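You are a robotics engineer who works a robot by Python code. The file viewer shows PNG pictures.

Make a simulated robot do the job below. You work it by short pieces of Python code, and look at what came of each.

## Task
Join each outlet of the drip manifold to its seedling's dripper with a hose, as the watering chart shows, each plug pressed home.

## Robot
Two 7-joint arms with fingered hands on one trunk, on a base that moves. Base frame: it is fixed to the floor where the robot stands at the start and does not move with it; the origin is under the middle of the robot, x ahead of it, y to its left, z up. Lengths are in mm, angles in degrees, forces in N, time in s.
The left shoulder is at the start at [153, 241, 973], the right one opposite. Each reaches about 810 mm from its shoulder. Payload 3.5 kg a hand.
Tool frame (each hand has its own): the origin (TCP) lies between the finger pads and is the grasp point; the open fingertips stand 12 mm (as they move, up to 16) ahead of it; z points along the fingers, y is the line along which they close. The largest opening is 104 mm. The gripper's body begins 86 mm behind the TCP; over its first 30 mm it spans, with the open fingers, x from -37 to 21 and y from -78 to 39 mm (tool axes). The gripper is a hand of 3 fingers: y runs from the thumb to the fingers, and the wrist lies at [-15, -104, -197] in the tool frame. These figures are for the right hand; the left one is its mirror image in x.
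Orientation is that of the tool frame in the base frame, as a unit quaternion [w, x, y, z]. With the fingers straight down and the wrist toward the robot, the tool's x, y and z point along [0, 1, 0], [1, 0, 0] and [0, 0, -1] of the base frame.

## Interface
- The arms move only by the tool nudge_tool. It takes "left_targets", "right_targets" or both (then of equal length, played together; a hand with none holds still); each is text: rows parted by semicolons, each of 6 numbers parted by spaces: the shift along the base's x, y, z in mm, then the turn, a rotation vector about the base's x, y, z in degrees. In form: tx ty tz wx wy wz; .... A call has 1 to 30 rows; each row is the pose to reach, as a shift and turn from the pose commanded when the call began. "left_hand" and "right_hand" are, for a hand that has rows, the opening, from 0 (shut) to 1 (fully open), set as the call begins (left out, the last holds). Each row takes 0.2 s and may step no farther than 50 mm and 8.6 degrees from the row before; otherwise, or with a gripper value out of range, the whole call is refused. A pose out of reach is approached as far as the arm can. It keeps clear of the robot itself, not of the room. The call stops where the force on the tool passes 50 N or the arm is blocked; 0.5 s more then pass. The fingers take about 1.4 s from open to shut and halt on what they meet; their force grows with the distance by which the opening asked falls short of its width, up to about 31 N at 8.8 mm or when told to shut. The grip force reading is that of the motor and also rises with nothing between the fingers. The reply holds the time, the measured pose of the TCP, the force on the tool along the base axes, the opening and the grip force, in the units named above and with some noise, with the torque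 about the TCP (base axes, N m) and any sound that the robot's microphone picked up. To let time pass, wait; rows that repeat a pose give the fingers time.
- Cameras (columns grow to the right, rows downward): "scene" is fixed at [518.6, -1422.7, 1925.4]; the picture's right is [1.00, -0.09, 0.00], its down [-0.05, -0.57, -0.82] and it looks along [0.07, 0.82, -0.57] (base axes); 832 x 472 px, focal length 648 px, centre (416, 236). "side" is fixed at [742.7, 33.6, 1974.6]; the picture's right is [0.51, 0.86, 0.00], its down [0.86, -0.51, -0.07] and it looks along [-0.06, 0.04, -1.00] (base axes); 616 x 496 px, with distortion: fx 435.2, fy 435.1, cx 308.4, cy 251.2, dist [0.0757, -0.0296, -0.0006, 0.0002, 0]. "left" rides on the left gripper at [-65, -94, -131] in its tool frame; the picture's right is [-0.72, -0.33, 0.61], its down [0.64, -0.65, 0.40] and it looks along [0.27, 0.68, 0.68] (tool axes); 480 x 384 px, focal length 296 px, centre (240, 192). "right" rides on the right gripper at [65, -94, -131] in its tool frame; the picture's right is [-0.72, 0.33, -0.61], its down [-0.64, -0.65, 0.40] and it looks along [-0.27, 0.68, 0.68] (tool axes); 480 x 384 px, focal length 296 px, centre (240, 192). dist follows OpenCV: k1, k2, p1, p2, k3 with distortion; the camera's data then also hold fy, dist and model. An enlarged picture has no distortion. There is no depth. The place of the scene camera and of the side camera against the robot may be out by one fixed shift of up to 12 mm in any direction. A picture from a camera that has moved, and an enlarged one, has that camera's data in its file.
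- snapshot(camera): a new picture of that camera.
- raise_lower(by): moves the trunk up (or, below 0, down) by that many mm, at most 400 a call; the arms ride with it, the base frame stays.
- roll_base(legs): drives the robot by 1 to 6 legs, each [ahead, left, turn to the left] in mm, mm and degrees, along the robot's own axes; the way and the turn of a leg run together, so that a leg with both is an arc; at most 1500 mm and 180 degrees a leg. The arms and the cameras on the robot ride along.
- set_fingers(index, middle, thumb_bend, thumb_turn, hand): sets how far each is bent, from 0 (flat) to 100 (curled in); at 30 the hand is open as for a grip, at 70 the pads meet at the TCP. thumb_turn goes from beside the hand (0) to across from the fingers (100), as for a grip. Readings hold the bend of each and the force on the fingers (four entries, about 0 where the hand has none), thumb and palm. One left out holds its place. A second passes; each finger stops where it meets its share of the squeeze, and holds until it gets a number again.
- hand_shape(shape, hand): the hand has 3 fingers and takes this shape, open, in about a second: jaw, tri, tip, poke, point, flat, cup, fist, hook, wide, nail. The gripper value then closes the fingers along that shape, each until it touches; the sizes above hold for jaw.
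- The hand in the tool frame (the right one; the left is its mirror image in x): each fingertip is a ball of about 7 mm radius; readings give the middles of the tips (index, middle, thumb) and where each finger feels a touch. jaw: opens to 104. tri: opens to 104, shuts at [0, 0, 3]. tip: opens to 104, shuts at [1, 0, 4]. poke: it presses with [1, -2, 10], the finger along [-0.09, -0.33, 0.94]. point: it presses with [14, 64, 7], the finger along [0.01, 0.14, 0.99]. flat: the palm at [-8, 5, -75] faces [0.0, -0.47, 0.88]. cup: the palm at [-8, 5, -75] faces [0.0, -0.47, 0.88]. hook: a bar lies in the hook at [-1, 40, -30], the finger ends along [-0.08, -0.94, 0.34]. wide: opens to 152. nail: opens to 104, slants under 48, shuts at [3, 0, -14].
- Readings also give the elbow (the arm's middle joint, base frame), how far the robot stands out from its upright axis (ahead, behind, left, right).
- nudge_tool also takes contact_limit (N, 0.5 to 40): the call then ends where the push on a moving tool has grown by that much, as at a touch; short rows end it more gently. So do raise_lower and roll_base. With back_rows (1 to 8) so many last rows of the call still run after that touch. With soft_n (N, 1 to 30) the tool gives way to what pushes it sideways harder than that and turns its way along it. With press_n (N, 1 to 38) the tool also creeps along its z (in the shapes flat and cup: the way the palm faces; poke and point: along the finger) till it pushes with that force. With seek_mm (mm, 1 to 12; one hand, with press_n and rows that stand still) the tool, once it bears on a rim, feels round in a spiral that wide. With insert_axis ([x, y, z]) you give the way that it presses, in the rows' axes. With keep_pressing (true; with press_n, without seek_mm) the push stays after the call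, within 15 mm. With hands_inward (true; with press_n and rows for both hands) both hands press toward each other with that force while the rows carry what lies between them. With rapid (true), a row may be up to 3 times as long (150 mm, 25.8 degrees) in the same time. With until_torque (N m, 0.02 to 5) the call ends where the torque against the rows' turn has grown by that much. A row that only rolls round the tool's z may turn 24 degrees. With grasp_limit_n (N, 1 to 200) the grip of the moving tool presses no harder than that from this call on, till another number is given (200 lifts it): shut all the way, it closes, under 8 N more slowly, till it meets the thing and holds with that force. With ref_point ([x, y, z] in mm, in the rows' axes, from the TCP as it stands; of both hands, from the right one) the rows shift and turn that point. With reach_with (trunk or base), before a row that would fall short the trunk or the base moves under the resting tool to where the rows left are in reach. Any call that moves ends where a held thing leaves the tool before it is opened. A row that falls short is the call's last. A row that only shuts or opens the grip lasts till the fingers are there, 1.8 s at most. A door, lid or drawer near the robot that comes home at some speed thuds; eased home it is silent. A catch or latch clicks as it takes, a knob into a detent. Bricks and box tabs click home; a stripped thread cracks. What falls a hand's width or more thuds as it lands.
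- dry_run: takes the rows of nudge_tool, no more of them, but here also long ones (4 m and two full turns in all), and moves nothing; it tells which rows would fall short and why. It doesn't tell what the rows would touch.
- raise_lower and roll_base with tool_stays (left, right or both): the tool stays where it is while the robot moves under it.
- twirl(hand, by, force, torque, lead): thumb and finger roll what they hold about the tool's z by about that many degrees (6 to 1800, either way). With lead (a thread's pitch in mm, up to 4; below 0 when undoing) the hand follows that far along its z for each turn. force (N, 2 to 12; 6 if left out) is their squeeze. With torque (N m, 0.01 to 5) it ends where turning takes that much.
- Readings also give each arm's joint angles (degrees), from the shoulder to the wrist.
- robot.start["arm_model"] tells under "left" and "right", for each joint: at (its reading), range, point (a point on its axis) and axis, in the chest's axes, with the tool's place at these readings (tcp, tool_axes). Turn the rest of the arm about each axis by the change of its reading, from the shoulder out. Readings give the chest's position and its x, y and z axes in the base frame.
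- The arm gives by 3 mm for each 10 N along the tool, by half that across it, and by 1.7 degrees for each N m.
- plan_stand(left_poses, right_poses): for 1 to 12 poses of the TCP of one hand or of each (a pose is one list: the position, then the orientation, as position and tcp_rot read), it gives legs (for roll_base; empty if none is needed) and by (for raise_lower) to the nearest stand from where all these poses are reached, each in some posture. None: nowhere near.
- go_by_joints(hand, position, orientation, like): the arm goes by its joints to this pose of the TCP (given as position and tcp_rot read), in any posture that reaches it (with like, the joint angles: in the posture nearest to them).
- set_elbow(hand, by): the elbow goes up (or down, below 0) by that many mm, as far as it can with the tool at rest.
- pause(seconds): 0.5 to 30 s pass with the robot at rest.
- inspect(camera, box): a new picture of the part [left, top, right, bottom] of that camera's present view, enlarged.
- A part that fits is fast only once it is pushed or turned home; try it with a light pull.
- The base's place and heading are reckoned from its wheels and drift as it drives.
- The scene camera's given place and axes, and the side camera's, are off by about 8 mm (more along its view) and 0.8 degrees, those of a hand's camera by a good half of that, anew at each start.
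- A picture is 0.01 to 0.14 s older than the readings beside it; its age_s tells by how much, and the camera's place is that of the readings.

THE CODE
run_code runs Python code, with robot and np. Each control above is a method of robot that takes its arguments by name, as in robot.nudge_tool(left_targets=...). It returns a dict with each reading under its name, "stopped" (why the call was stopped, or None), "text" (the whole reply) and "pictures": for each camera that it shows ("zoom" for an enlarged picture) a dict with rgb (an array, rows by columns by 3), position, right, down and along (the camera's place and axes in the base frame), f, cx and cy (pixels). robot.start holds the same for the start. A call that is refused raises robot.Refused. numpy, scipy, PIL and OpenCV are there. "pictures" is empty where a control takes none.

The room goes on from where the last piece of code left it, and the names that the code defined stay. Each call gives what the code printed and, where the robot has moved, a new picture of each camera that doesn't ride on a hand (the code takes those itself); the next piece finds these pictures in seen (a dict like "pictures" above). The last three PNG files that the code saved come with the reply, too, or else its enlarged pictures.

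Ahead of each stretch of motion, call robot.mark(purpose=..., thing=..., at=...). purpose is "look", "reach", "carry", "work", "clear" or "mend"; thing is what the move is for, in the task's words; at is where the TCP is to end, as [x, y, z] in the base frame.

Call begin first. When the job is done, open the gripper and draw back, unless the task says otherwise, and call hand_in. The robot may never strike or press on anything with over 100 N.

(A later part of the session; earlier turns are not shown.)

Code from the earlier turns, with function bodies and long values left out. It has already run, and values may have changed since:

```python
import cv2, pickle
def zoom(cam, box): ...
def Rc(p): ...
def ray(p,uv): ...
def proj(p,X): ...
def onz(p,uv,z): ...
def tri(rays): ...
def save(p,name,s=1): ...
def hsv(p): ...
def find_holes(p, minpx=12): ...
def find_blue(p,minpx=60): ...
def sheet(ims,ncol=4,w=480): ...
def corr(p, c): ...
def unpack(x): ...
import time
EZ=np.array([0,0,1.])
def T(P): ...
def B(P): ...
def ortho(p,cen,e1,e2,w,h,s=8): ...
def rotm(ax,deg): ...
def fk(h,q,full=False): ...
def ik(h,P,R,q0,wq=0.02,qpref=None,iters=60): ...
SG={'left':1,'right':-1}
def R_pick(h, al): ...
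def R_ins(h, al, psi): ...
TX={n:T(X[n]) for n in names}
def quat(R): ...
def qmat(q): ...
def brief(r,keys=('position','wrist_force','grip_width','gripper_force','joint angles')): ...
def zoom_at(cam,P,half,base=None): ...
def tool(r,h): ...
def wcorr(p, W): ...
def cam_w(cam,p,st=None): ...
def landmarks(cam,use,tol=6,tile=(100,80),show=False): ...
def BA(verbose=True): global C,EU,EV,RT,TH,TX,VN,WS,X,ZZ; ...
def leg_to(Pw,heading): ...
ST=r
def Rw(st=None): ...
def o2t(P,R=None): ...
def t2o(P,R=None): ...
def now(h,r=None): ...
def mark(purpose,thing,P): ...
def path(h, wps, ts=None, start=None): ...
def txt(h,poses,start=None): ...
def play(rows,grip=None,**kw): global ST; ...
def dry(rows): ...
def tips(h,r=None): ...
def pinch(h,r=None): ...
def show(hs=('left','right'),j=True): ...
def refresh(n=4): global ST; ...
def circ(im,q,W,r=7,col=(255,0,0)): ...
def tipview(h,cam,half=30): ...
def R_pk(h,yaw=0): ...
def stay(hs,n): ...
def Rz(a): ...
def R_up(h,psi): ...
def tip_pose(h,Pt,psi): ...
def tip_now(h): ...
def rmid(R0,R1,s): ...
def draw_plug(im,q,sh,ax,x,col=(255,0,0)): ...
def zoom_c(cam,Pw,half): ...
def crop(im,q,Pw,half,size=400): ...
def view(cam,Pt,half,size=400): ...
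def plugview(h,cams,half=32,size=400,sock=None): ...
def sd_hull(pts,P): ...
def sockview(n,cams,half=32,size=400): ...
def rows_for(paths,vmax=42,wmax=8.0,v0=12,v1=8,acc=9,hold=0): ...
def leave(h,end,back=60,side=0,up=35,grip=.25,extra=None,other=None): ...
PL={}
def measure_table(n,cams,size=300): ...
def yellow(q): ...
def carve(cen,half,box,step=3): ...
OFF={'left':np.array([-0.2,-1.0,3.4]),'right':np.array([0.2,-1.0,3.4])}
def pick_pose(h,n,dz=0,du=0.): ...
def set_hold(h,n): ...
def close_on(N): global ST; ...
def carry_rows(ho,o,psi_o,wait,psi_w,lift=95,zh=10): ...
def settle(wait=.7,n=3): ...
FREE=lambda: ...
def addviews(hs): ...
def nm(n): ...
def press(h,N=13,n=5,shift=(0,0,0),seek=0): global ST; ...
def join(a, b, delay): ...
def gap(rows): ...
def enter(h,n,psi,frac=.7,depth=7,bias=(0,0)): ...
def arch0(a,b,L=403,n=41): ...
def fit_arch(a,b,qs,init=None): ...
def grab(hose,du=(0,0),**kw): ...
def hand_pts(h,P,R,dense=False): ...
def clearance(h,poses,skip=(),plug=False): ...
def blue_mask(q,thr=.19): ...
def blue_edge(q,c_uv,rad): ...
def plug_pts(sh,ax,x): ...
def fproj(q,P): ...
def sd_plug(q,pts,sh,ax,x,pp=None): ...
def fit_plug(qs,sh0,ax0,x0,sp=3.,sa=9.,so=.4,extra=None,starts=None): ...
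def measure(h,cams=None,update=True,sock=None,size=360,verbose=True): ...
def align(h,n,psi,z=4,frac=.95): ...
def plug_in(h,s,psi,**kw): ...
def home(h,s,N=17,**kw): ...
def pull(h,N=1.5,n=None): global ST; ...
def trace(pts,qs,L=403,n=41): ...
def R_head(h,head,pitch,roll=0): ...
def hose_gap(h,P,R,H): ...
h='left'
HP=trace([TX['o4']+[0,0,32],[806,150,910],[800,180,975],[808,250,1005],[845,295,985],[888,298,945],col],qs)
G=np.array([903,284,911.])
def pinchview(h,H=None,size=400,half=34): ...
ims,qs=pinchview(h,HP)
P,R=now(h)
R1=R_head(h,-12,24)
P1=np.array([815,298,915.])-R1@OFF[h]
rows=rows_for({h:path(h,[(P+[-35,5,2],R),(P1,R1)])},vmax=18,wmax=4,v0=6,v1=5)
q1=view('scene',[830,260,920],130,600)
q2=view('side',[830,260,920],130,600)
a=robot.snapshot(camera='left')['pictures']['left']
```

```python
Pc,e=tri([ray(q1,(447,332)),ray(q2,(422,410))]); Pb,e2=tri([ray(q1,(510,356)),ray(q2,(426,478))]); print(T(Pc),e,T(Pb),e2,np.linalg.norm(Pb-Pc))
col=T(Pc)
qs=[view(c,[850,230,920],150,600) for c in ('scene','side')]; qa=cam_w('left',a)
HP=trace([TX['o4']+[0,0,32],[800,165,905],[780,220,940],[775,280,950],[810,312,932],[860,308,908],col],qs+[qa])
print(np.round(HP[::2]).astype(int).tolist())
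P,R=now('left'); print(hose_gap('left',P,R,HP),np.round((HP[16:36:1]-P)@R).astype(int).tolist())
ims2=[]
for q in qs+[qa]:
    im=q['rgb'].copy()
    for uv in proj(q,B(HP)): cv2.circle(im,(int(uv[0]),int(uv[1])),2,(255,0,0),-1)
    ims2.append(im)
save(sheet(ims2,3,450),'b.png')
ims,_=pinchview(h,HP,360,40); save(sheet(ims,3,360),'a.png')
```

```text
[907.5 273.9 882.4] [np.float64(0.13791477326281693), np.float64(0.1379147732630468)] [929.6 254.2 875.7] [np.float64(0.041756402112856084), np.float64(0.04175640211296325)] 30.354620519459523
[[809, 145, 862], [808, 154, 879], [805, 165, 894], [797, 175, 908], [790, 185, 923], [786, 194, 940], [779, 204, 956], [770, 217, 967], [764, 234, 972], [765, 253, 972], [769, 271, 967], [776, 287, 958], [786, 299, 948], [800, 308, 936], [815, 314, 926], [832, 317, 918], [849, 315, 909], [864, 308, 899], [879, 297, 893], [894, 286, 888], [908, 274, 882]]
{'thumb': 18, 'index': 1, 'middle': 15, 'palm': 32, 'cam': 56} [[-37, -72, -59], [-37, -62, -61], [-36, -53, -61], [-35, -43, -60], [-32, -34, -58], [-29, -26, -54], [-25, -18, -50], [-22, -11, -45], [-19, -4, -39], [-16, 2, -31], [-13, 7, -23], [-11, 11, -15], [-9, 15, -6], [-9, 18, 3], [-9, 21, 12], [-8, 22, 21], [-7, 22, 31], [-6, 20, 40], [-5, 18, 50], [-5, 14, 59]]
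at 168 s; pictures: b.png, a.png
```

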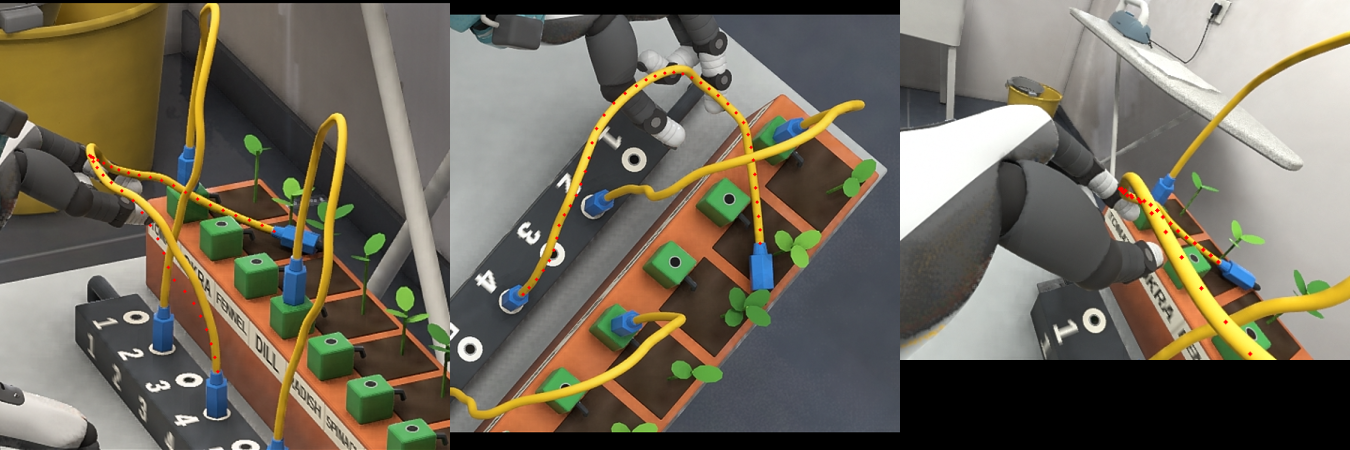

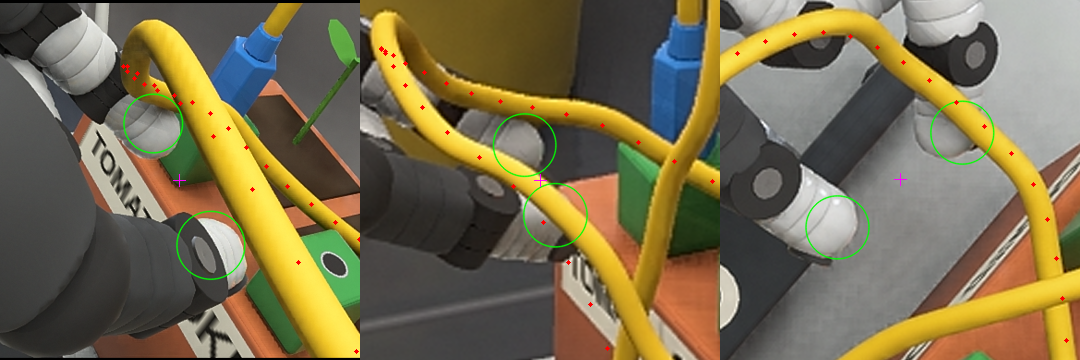

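```python
P,R=now(h); Re=R_pk(h,-25); Pe=np.array([725,385,925.])-Re@OFF[h]
wps=[(P+[-3,6,-30],R),(P+[-22,22,-52],R),(P+[-80,65,-48],R),(P+[-108,85,-10],rmid(R,Re,.25)),(Pe,Re)]
rows=rows_for({h:path(h,wps)},vmax=30,wmax=8,v0=8,v1=8); print(len(rows[h]),clearance(h,rows[h]))
d=dry(rows); print(d[:200])
if d.startswith('every'):
    mark('mend','hose whose plug slipped',Pe)
    play(rows); time.sleep(1); settle(); show((h,)); print(ST.get('heard'))
    q1=view('scene',[820,260,890],130,600); q2=view('side',[820,260,890],130,600); a=robot.snapshot(camera='left')['pictures']['left']
    save(sheet([q1['rgb'],q2['rgb'],a['rgb']],3,600),'a.png')
```

```text
24 {}
every row is in reach
left fingertips at the last pose, as now bent (base frame): [[593.0, 577.0, 924.0], [566.0, 558.0, 971.0], [557.0, 581.0, 925.0]]
t 172.8 stopped None {}
  l pinch [724.9 384.1 924.8] F [ 0.5 -0.4  0. ] w 19.0 g 0.0 tips [[0.1, 17.9, 4.6], [-0.7, -18.0, 3.2]] q [49, 42, -67, 127, 6, -93, 30]
None
at 173 s; pictures: scene, side, a.png
```

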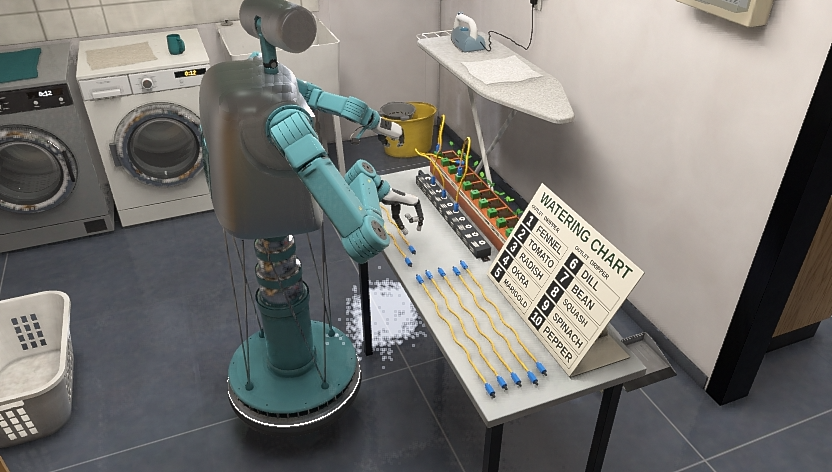

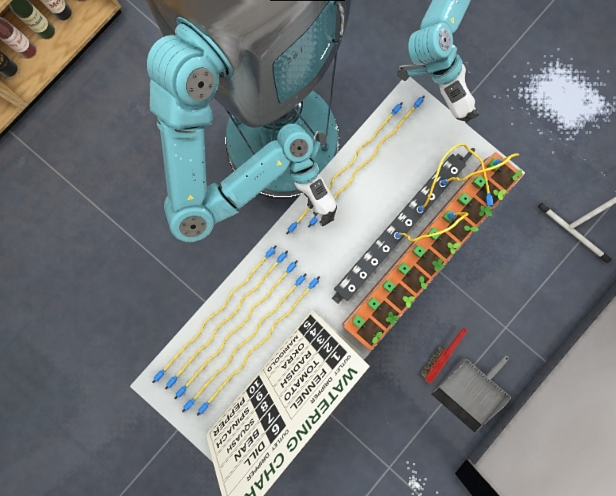

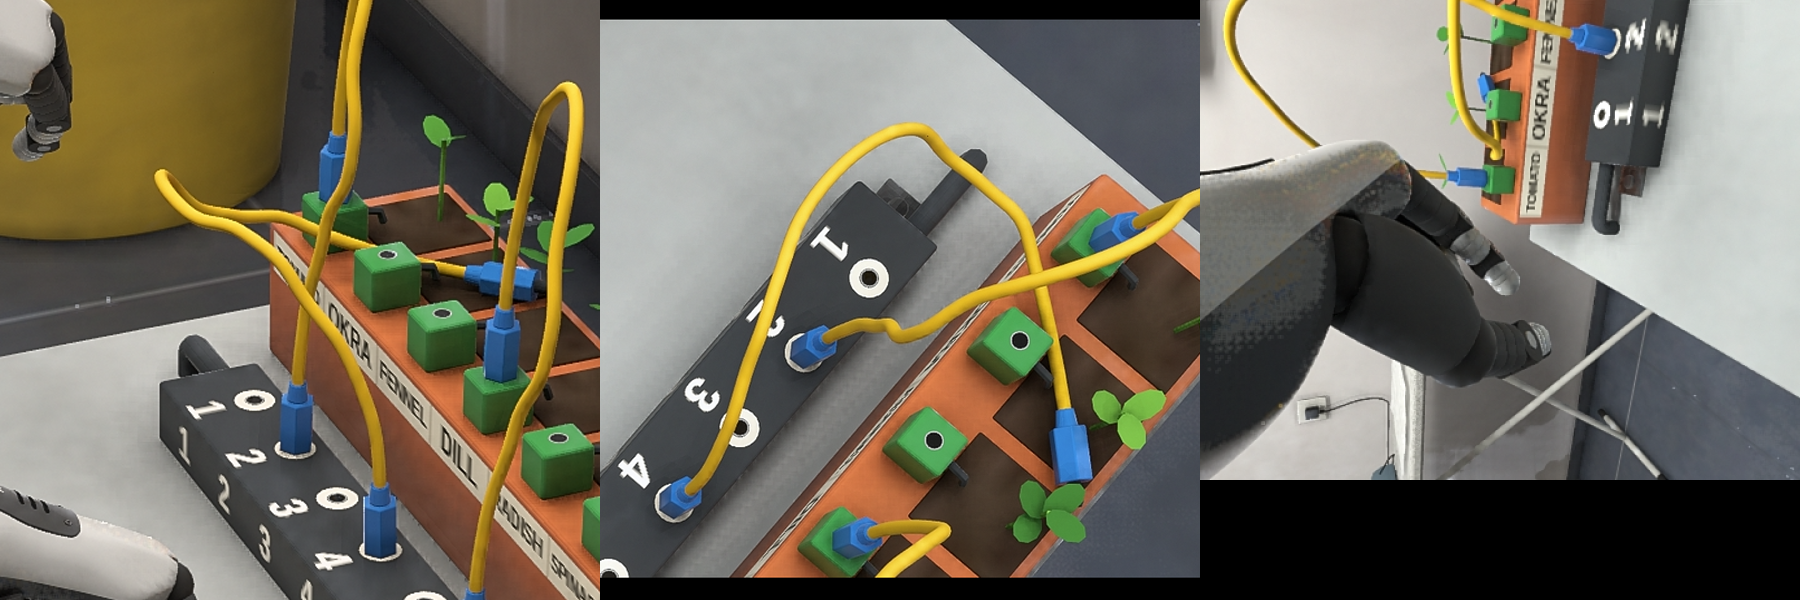

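```python
Pc,e=tri([ray(q1,(467,274)),ray(q2,(463,408))]); print(T(Pc),e); col=T(Pc)
qs=[view(c,[830,230,900],150,600) for c in ('scene','side')]; qa=cam_w('left',a)
HP=trace([TX['o4']+[0,0,32],[804,160,905],[785,215,930],[773,280,932],[812,316,910],[860,310,884],col],qs)
print(np.round(HP[::2]).astype(int).tolist())
ims2=[]
for q in qs+[qa]:
    im=q['rgb'].copy()
    for uv in proj(q,B(HP)): cv2.circle(im,(int(uv[0]),int(uv[1])),2,(255,0,0),-1)
    ims2.append(im)
save(sheet(ims2,3,450),'b.png')
for i in (28,29,30,31,32):
    t=HP[i+1]-HP[i-1]; t/=np.linalg.norm(t); print(i,HP[i],'heading',np.degrees(np.arctan2(t[1],t[0])).round(),'pitch',np.degrees(np.arcsin(-t[2])).round())
```

```text
[906.  274.9 878.4] [np.float64(0.6111837537936338), np.float64(0.6111837537936625)]
[[809, 145, 862], [807, 145, 882], [803, 147, 900], [798, 153, 918], [791, 162, 933], [784, 174, 947], [776, 189, 956], [769, 207, 959], [764, 225, 954], [763, 242, 946], [765, 260, 936], [771, 277, 928], [780, 294, 919], [793, 308, 912], [810, 316, 905], [827, 320, 899], [845, 318, 893], [861, 309, 888], [877, 299, 884], [893, 288, 880], [906, 275, 878]]
28 [809.8 316.2 905.3] heading 20.0 pitch 19.0
29 [818.5 318.7 902.3] heading 12.0 pitch 18.0
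30 [827.4 320.  899.4] heading 3.0 pitch 18.0
31 [836.4 319.7 896.6] heading -8.0 pitch 19.0
32 [845.  317.5 893.3] heading -20.0 pitch 20.0
at 173 s; pictures: b.png
```

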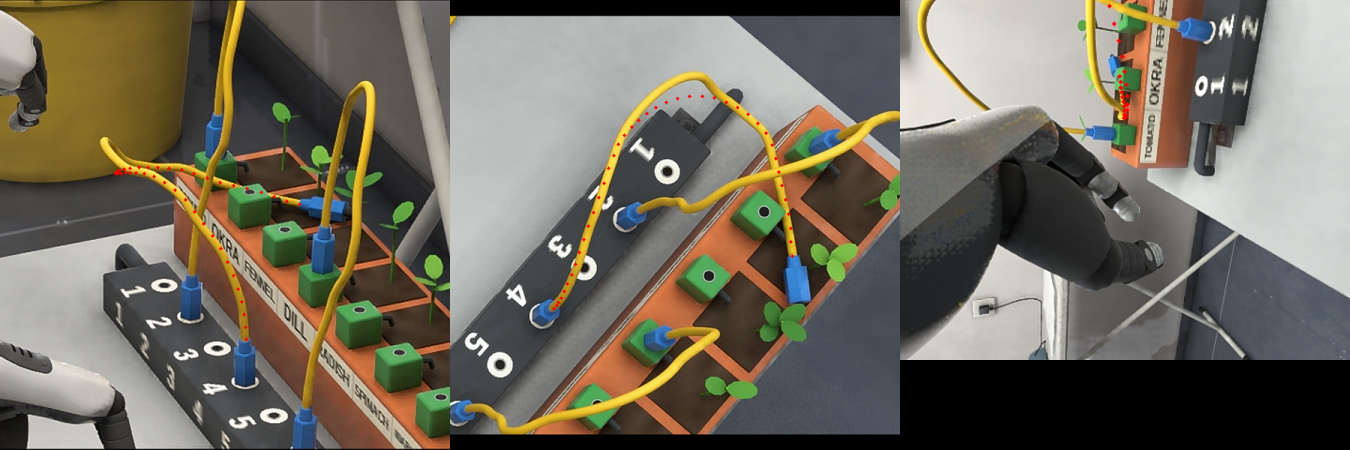

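```python
def R_top(h,head,pitch):   # picking attitude; plug/hose tip points along 'head'
    return Rz(head-90*SG[h])@R_pick(h,90-pitch)@rotm([1,0,0],-2.0)
G=(HP[30]+HP[31])/2; R1=R_top(h,0,63); P1=G-R1@OFF[h]; P,R=now(h)
rows=rows_for({h:path(h,[(P1+[-45,22,55],rmid(R,R1,.75)),(P1-R1[:,2]*24,R1),(P1,R1)])},vmax=30,v0=10,v1=3,acc=6); print(len(rows[h]),clearance(h,rows[h]),hose_gap(h,P1,R1,HP))
d=dry(rows); print(d[:200])
if d.startswith('every'):
    mark('mend','hose whose plug slipped',P1)
    play(rows); settle(); show((h,)); print(pinch(h)-G)
    ims,qs=pinchview(h,HP,400,30); save(sheet(ims,3,400),'a.png')
```

```text
13 {} {'thumb': 13, 'index': 11, 'middle': 24, 'palm': 40, 'cam': 99}
every row is in reach
left fingertips at the last pose, as now bent (base frame): [[703.0, 532.0, 897.0], [681.0, 550.0, 946.0], [691.0, 567.0, 897.0]]
t 175.8 stopped None {}
  l pinch [831.1 320.2 896.8] F [-0.4 -0.8  0.6] w 19.0 g 0.2 tips [[0.1, 17.9, 4.6], [-0.7, -18.0, 3.2]] q [65, 40, -71, 84, 88, -43, -68]
[-0.8  0.3 -1.2]
at 176 s; pictures: scene, side, a.png
```

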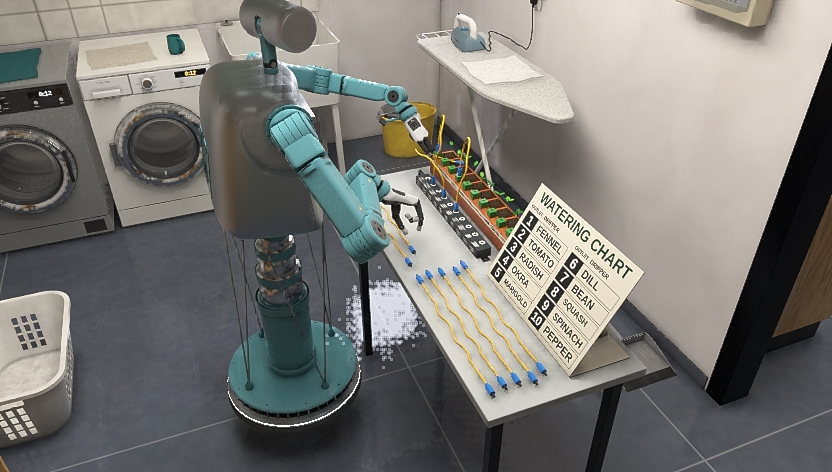

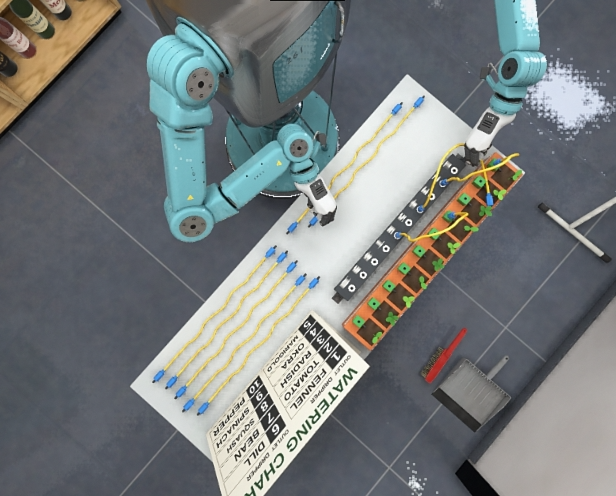

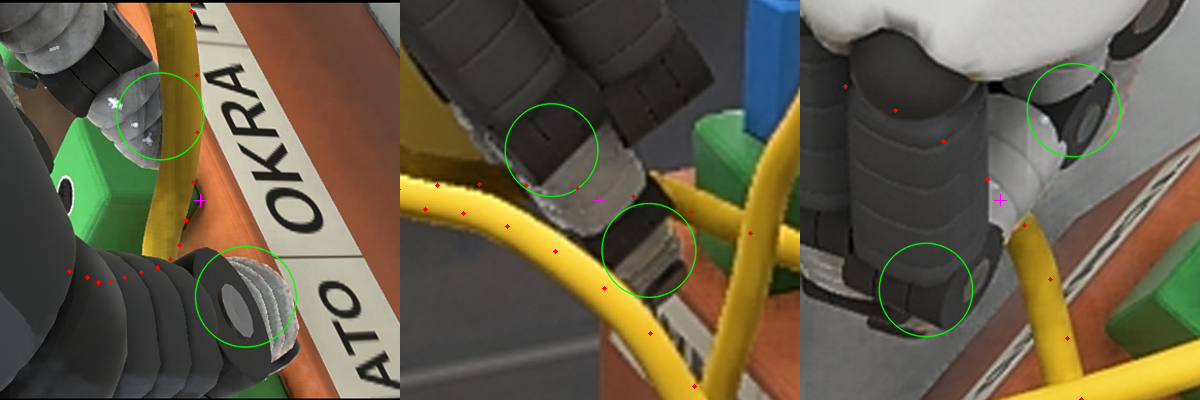

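```python
P,R=now(h); play({h:[(P+[0.5,0,2.7],R)]})
ST=robot.nudge_tool(left_targets='0 0 0 0 0 0',left_hand=0,grasp_limit_n=10); settle(); show((h,)); print(ST.get('left_touch'),ST['left_finger forces'])
ims,qs=pinchview(h,None,400,30); save(sheet(ims,3,400),'a.png')
```

```text
t 177.6 stopped None {}
  l pinch [829.6 323.9 897.9] F [-0.3  0.2  0. ] w 0.0 g 10.1 tips [[-2.4, 5.0, 5.0], [-0.9, -10.3, 2.7]] q [65, 41, -71, 85, 88, -43, -68]
None [0.0, 0.1, 0.0, 0.0, 0.1, 0.0]
at 178 s; pictures: scene, side, a.png
```

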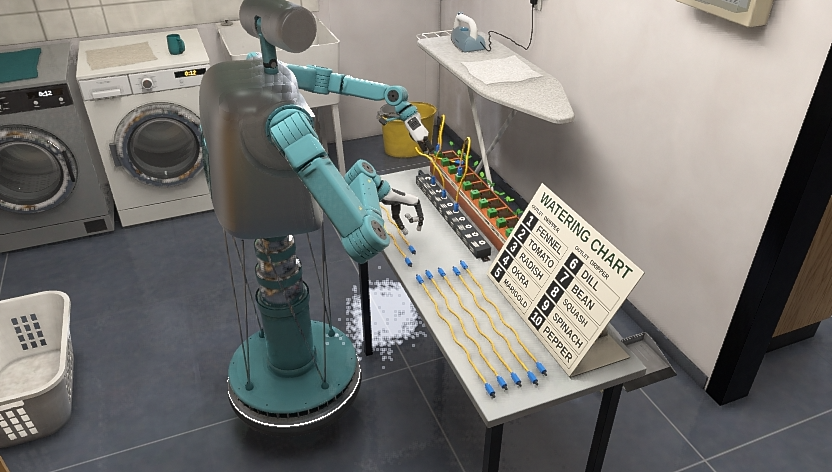

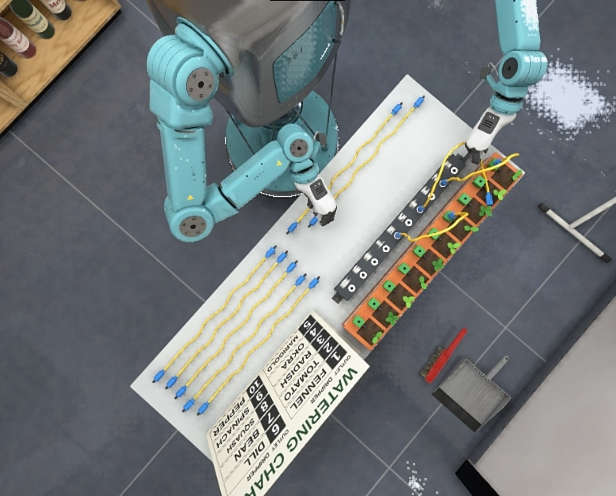

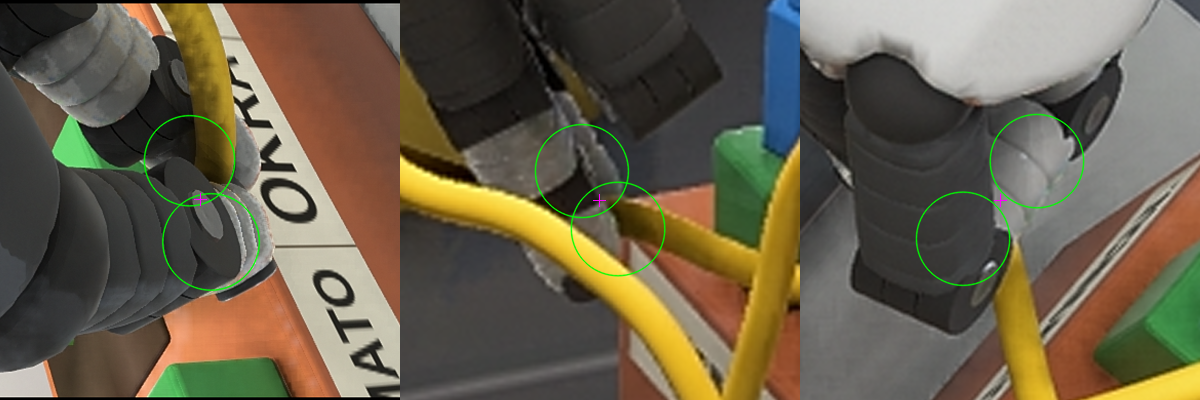

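```python
qs=[view(c,pinch(h),20,480) for c in (h,'scene','side')]
qr=view('right',pinch(h),40,480)
save(sheet([q['rgb'] for q in qs]+([qr['rgb']] if qr else []),4,480),'a.png')
```

```text
at 178 s; pictures: a.png
```

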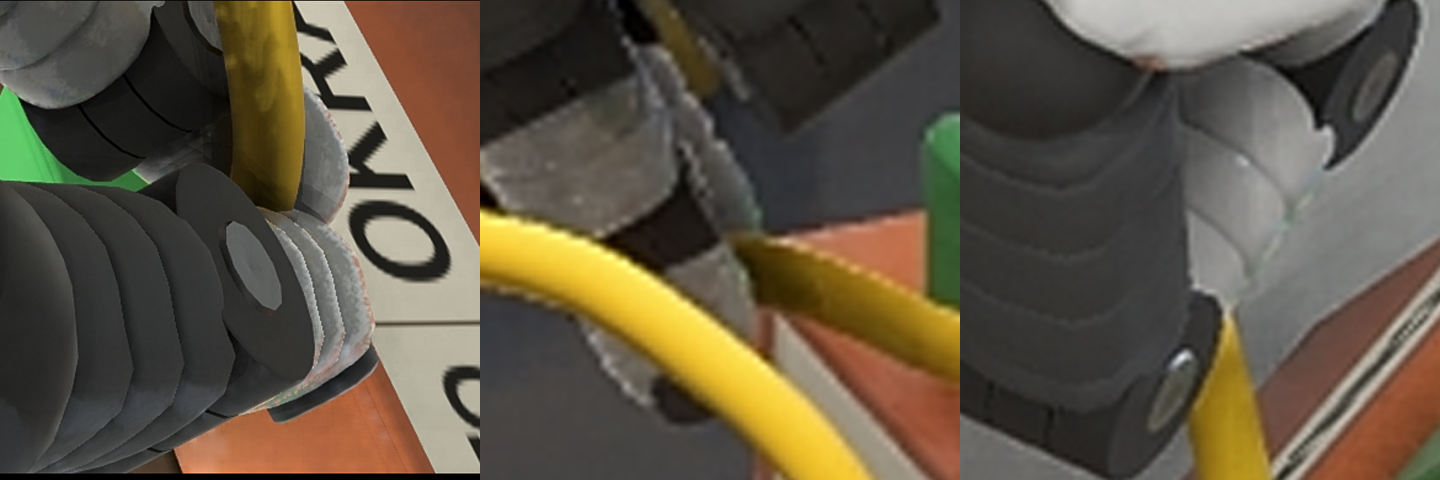

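```python
P,R=now(h)
def at(G,R): return np.array(G,float)-R@OFF[h],R
wps=[at([826,325,935],R),at([790,335,958],Rz(4)@R),at([715,325,950],Rz(25)@R)]
rows=rows_for({h:path(h,wps)},vmax=20,wmax=6,v0=8,v1=6); print(len(rows[h]),clearance(h,rows[h]))
mark('mend','hose whose plug slipped',wps[-1][0])
play(rows); time.sleep(1); settle(); show((h,)); print(ST.get('heard'))
q1=view('scene',[790,280,900],140,560); q2=view('side',[790,280,900],140,560); a=robot.snapshot(camera='left')['pictures']['left']
save(sheet([q1['rgb'],q2['rgb'],a['rgb']],3,560),'a.png')
```

```text
10 {}
t 180.6 stopped None {}
  l pinch [713.2 321.7 948.4] F [ 0.1  0.2 -0.4] w 0.0 g 10.1 tips [[-8.0, 3.2, 3.5], [-2.9, -7.4, 3.9]] q [60, 53, -70, 128, 39, -58, 3]
None
at 181 s; pictures: scene, side, a.png
```

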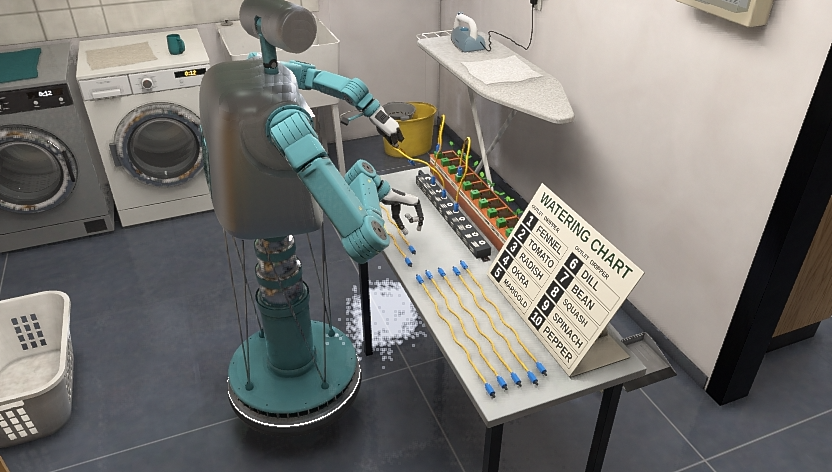

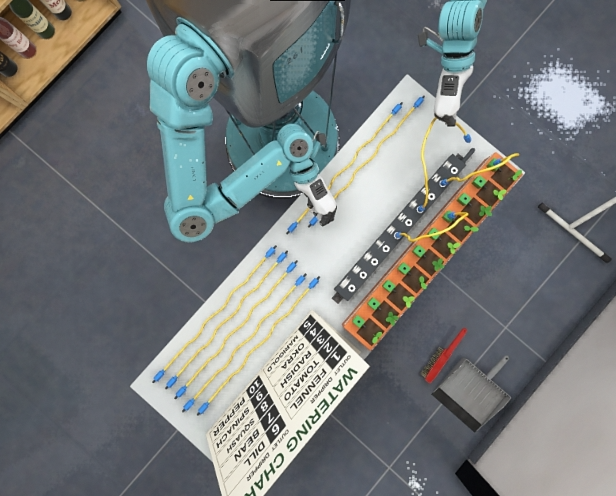

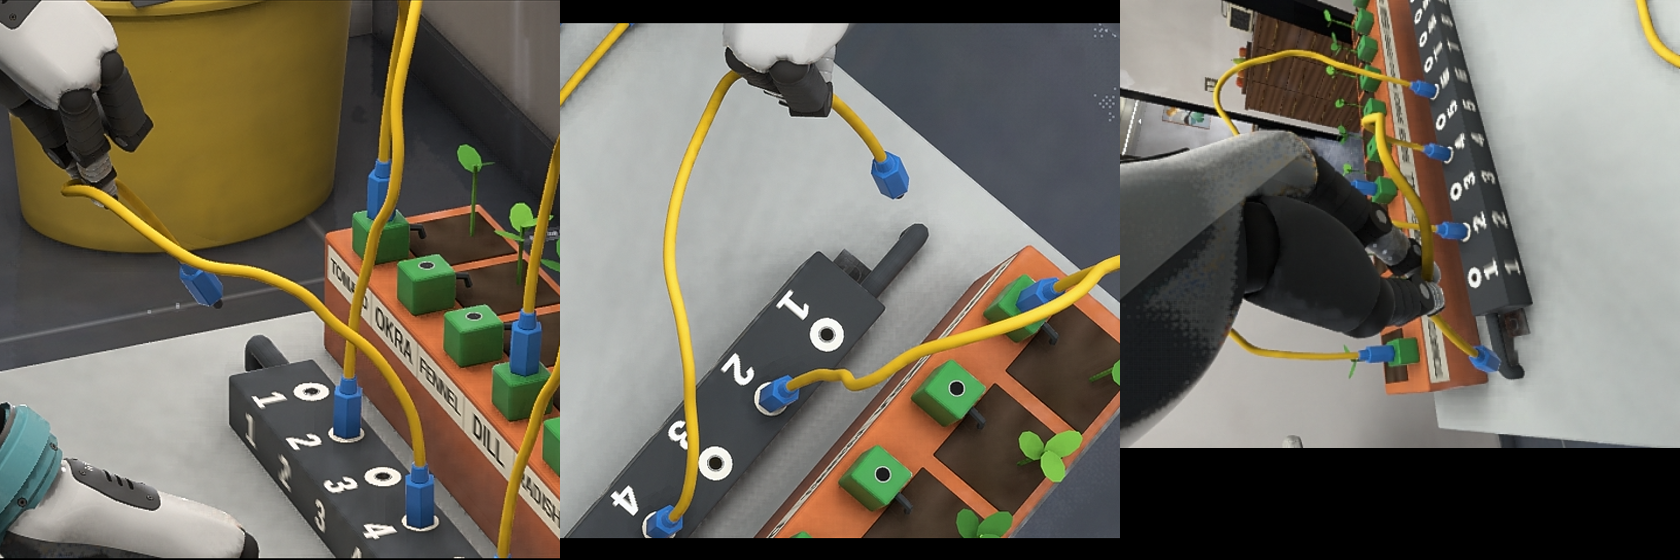

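```python
Pc,e=tri([ray(q1,(187,270)),ray(q2,(324,156))]); Pt,e2=tri([ray(q1,(221,305)),ray(q2,(339,196))]); print(T(Pc),e[0],T(Pt),e2[0],T(Pt-Pc))
P,R=now(h); rel=T(Pt)-pinch(h); print('tip rel',rel,Rz(55)@rel)
R2=Rz(55)@R
wps=[at([700,292,935],Rz(32)@R),at([688,268,895],R2),at([680,250,850],R2),at([675,238,828],R2)]
rows=rows_for({h:path(h,wps)},vmax=20,wmax=6.5,v0=8,v1=5); print(len(rows[h]),clearance(h,rows[h]),min(gap({'left':rows[h],'right':[now('right')]*len(rows[h])})))
print(dry(rows)[:200])
```

```text
[768.4 356.3 872.8] 1.067884702292299 [788.8 358.3 847.2] 0.273097496713501 [ 20.4   1.9 -25.6]
tip rel [  75.6   36.5 -101.2] [  13.5   82.9 -101.2]
14 {} 42
every row is in reach
left fingertips at the last pose, as now bent (base frame): [[576.0, 418.0, 824.0], [569.0, 404.0, 888.0], [564.0, 421.0, 826.0]]
at 181 s; pictures: scene, side
```

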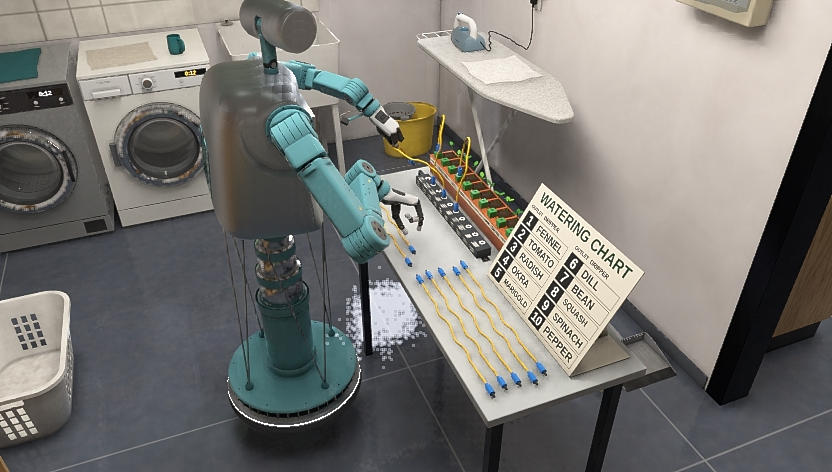

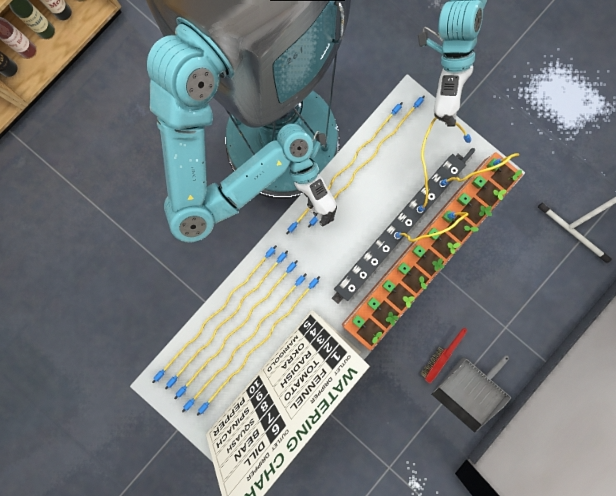

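```python
wps=[at([705,297,938],Rz(32)@R),at([697,275,897],R2),at([689,258,852],R2),at([684,246,828],R2)]
rows=rows_for({h:path(h,wps)},vmax=20,wmax=6.5,v0=8,v1=5)
mark('mend','hose whose plug slipped',wps[-1][0])
play(rows); time.sleep(1); settle(); show((h,)); print(ST.get('heard'))
q1=view('scene',[740,250,850],150,560); q2=view('side',[740,250,850],150,560); a=robot.snapshot(camera='left')['pictures']['left']
save(sheet([q1['rgb'],q2['rgb'],a['rgb']],3,560),'a.png')
```

```text
t 184.1 stopped None {}
  l pinch [679.8 241.2 823.9] F [0.2 0.4 0.2] w 0.0 g 10.0 tips [[-8.0, 3.2, 3.5], [-3.4, -9.1, 4.2]] q [45, 14, -79, 104, -6, -102, 54]
None
at 184 s; pictures: scene, side, a.png
```

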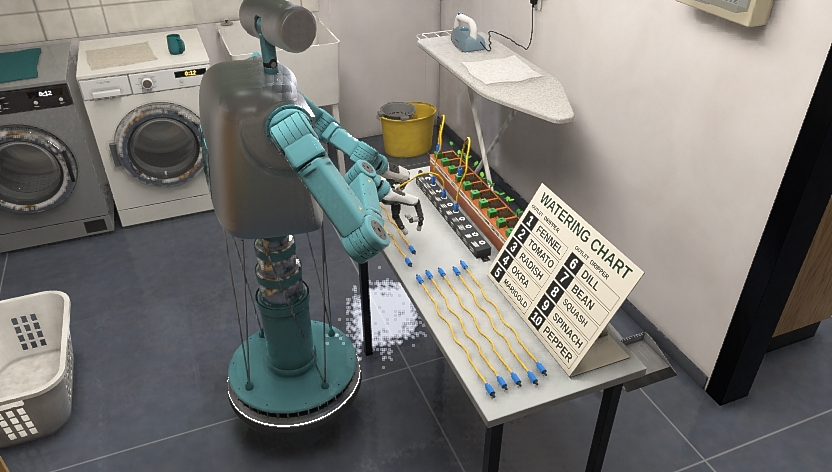

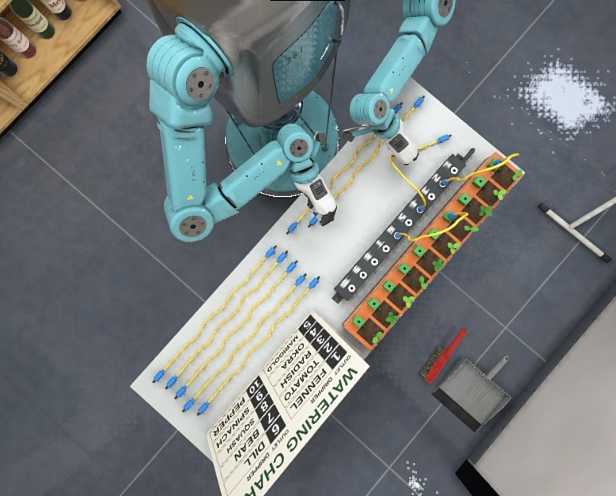

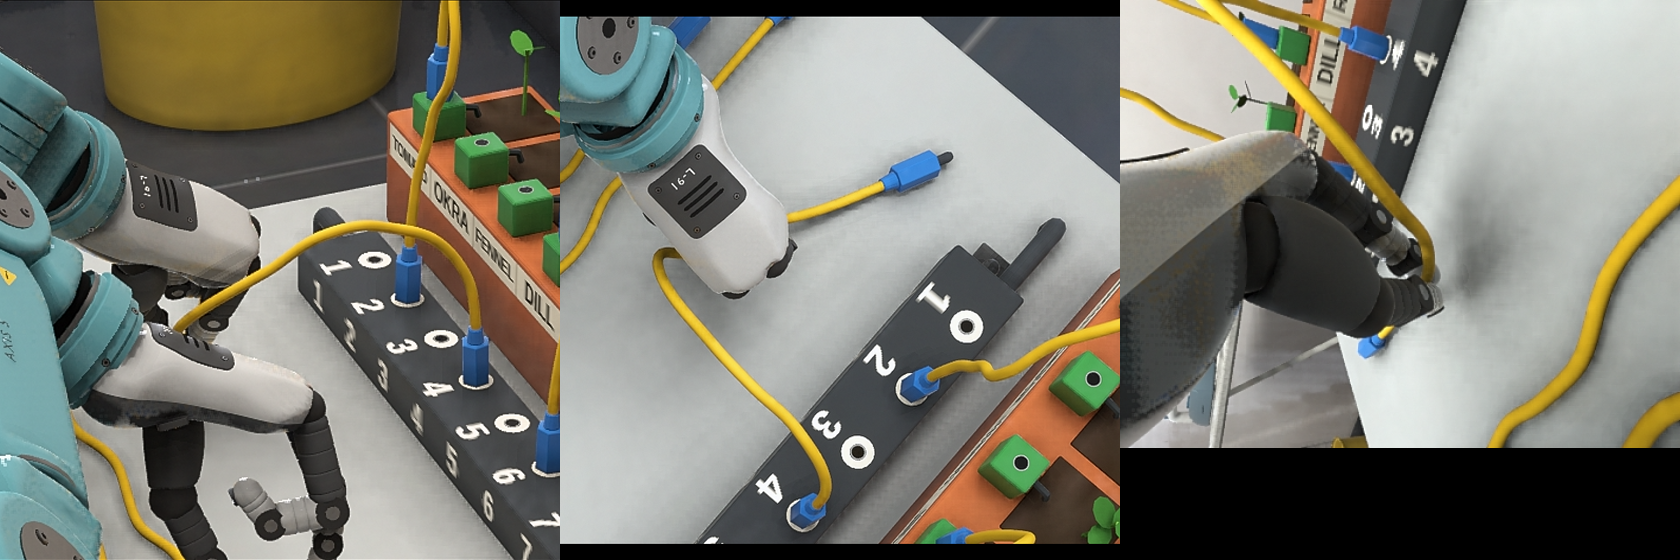

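```python
Pc=T(onz(q2,(324,186),ZZ[2])); Pt=T(onz(q2,(393,156),ZZ[2])); ax=(Pt-Pc)/np.linalg.norm(Pt-Pc); print(Pc,Pt,np.linalg.norm(Pt-Pc),ax)
PL['RL']=((Pc+Pt)/2+10.5*ax,ax); P,R=now(h); Eh=pick_pose(h,'RL',48)
rows={h:[(P,R)]*3+rows_for({h:path(h,[(P+[0,6,28],R),Eh])},vmax=24,v0=8,v1=6)[h]}
mark('mend','slipped plug',Eh[0])
play(rows,grip={h:.26},grasp_limit_n=200); time.sleep(1); settle(); show((h,)); print(ST.get('heard'))
def remeasure(n,cams,size=330):
    sh,ax=PL[n]; sh=B(sh); ax=B(ax); x=np.cross(ax,EZ)
    qs=[q for q in (view(c,T(sh-10*ax),30,size) for c in cams) if q is not None]
    (sh,ax,x),p,sd,k=fit_plug(qs,sh,ax,x,sp=4,sa=6,starts=[(0,0)],extra=lambda sh,ax:np.array([(sh[2]-808.6)/.8,ax[2]/.04])); ims=[]
    for q in qs:
        im=q['rgb'].copy(); draw_plug(im,q,sh,ax,x); ims.append(im)
    PL[n]=(T(sh),T(ax)); print(n,'views',k,'shift',T(p[:3]),'sh',T(sh),'axis',np.round(T(ax),2).tolist(),'roll',round(p[5]),'sd',sd); return ims
ims=remeasure('RL',[h,'side','scene']); ims+=[view('side',[740,250,850],150,330)['rgb']]; save(sheet(ims,4,330),'a.png')
```

```text
[725.3 323.1 809.3] [743.2 361.5 809.3] 42.48086726243681 [0.4 0.9 0. ]
t 187.3 stopped None {}
  l pinch [732.3 338.4 858.6] F [ 0.8 -0.4 -0.1] w 27.6 g 0.1 tips [[-0.1, 20.8, 4.6], [0.4, -21.0, 3.0]] q [52, 33, -81, 114, -1, -89, 41]
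None
  cost 0 rivals []
RL views 0 shift [ 0.   0.  -0.7] sh [738.7 351.8 808.6] axis [0.42, 0.91, -0.0] roll 0 sd [ 4.   4.   0.9  2.1  6.  40. ]
at 187 s; pictures: scene, side, a.png
```

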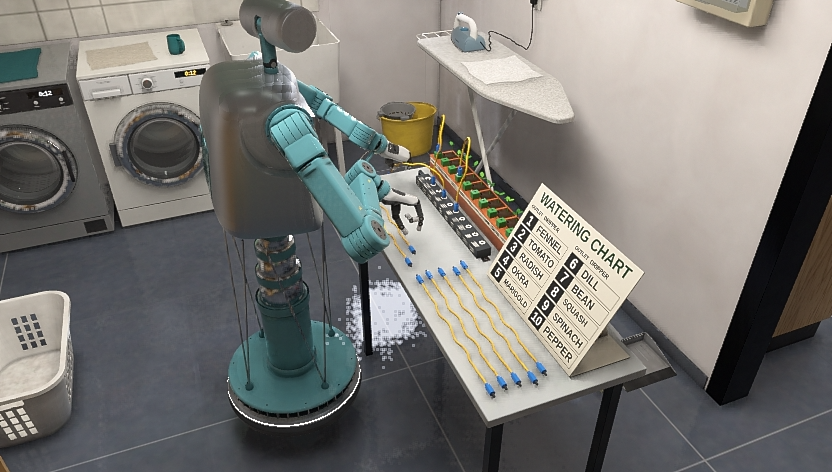

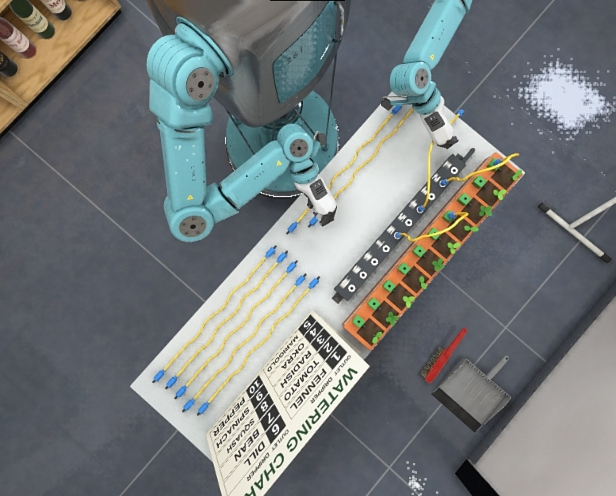

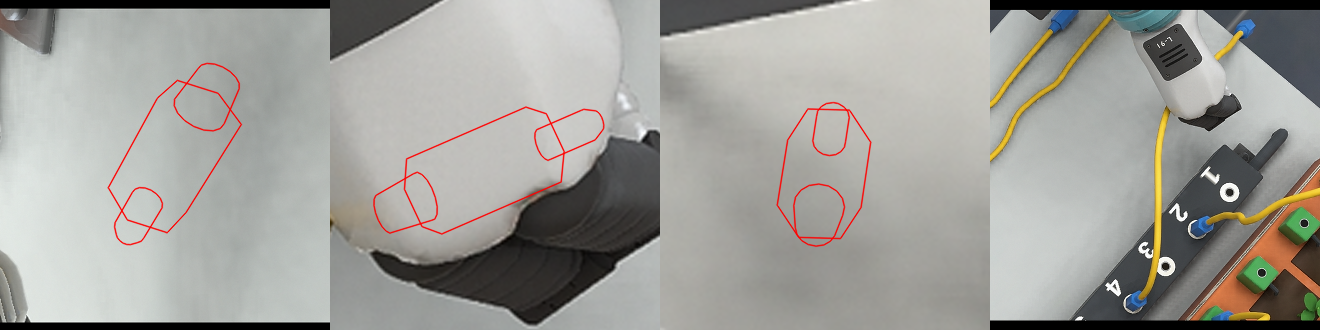

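```python
q1=view('scene',[730,350,860],100,560); q2=view('side',[730,350,860],100,560); a=robot.snapshot(camera='left')['pictures']['left']
save(sheet([q1['rgb'],q2['rgb'],a['rgb']],3,560),'a.png')
ims,qs=pinchview(h,None,400,34); save(sheet(ims[:2],2,400),'b.png')
```

```text
at 187 s; pictures: a.png, b.png
```

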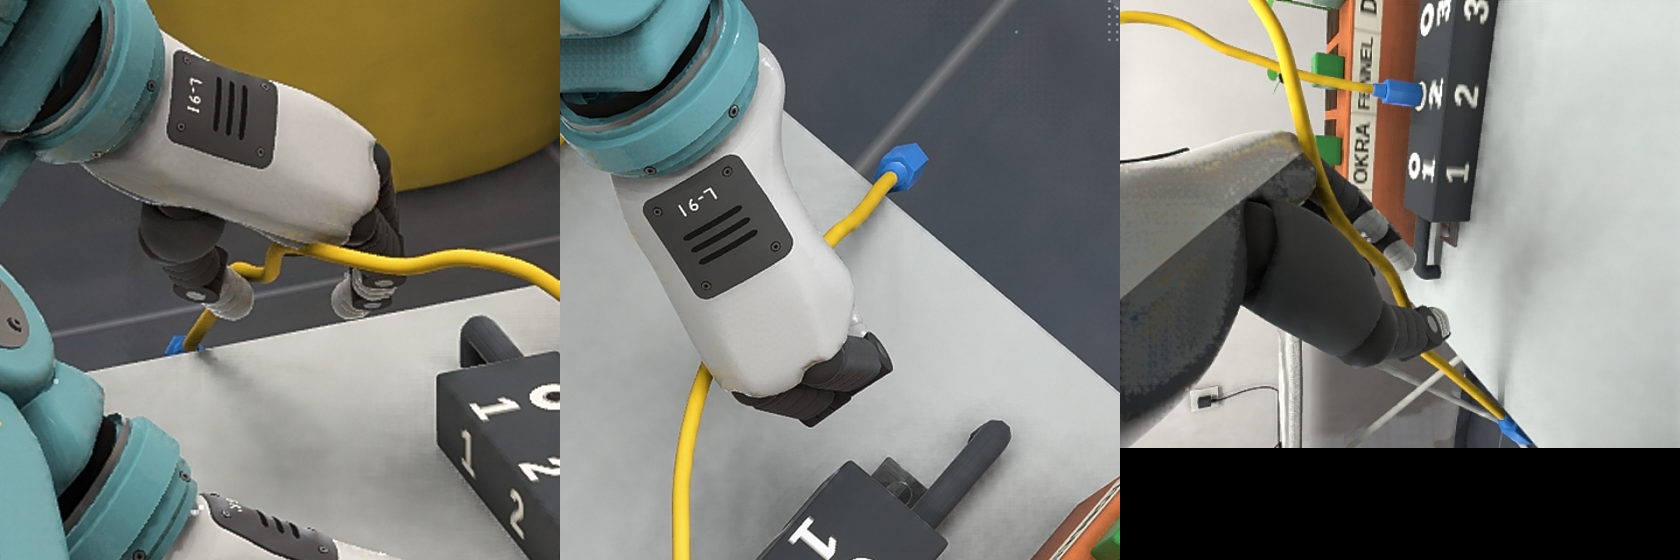

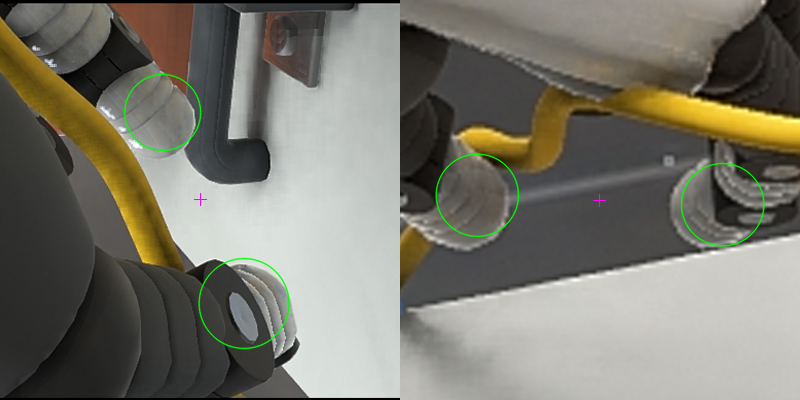

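```python
P,R=now(h); R2=Rz(12)@R
wps=[at([728,330,905],R),at([705,283,912],Rz(6)@R),at([694,252,870],R2),at([690,236,822],R2)]
rows={h:[(P,R)]*2+rows_for({h:path(h,wps)},vmax=18,wmax=6,v0=8,v1=5)[h]}; print(len(rows[h]),clearance(h,rows[h]),min(gap({'left':rows[h],'right':[now('right')]*len(rows[h])})))
mark('mend','slipped plug',wps[-1][0])
play(rows,grip={h:0.0},grasp_limit_n=8); time.sleep(.5); settle(); show((h,)); print(ST.get('heard'))
q1=view('scene',[720,300,830],110,480); q2=view('side',[720,300,830],110,480); a=robot.snapshot(camera='left')['pictures']['left']
save(sheet([q1['rgb'],q2['rgb'],a['rgb']],3,480),'a.png')
```

```text
15 {} 25
t 191.9 stopped None {}
  l pinch [692.8 236.3 822.2] F [ 0.2 -0.3  0. ] w 0.0 g 8.7 tips [[-2.4, 4.2, 4.1], [0.7, -3.9, 2.4]] q [48, 9, -86, 97, -7, -104, 52]
None
at 192 s; pictures: scene, side, a.png
```

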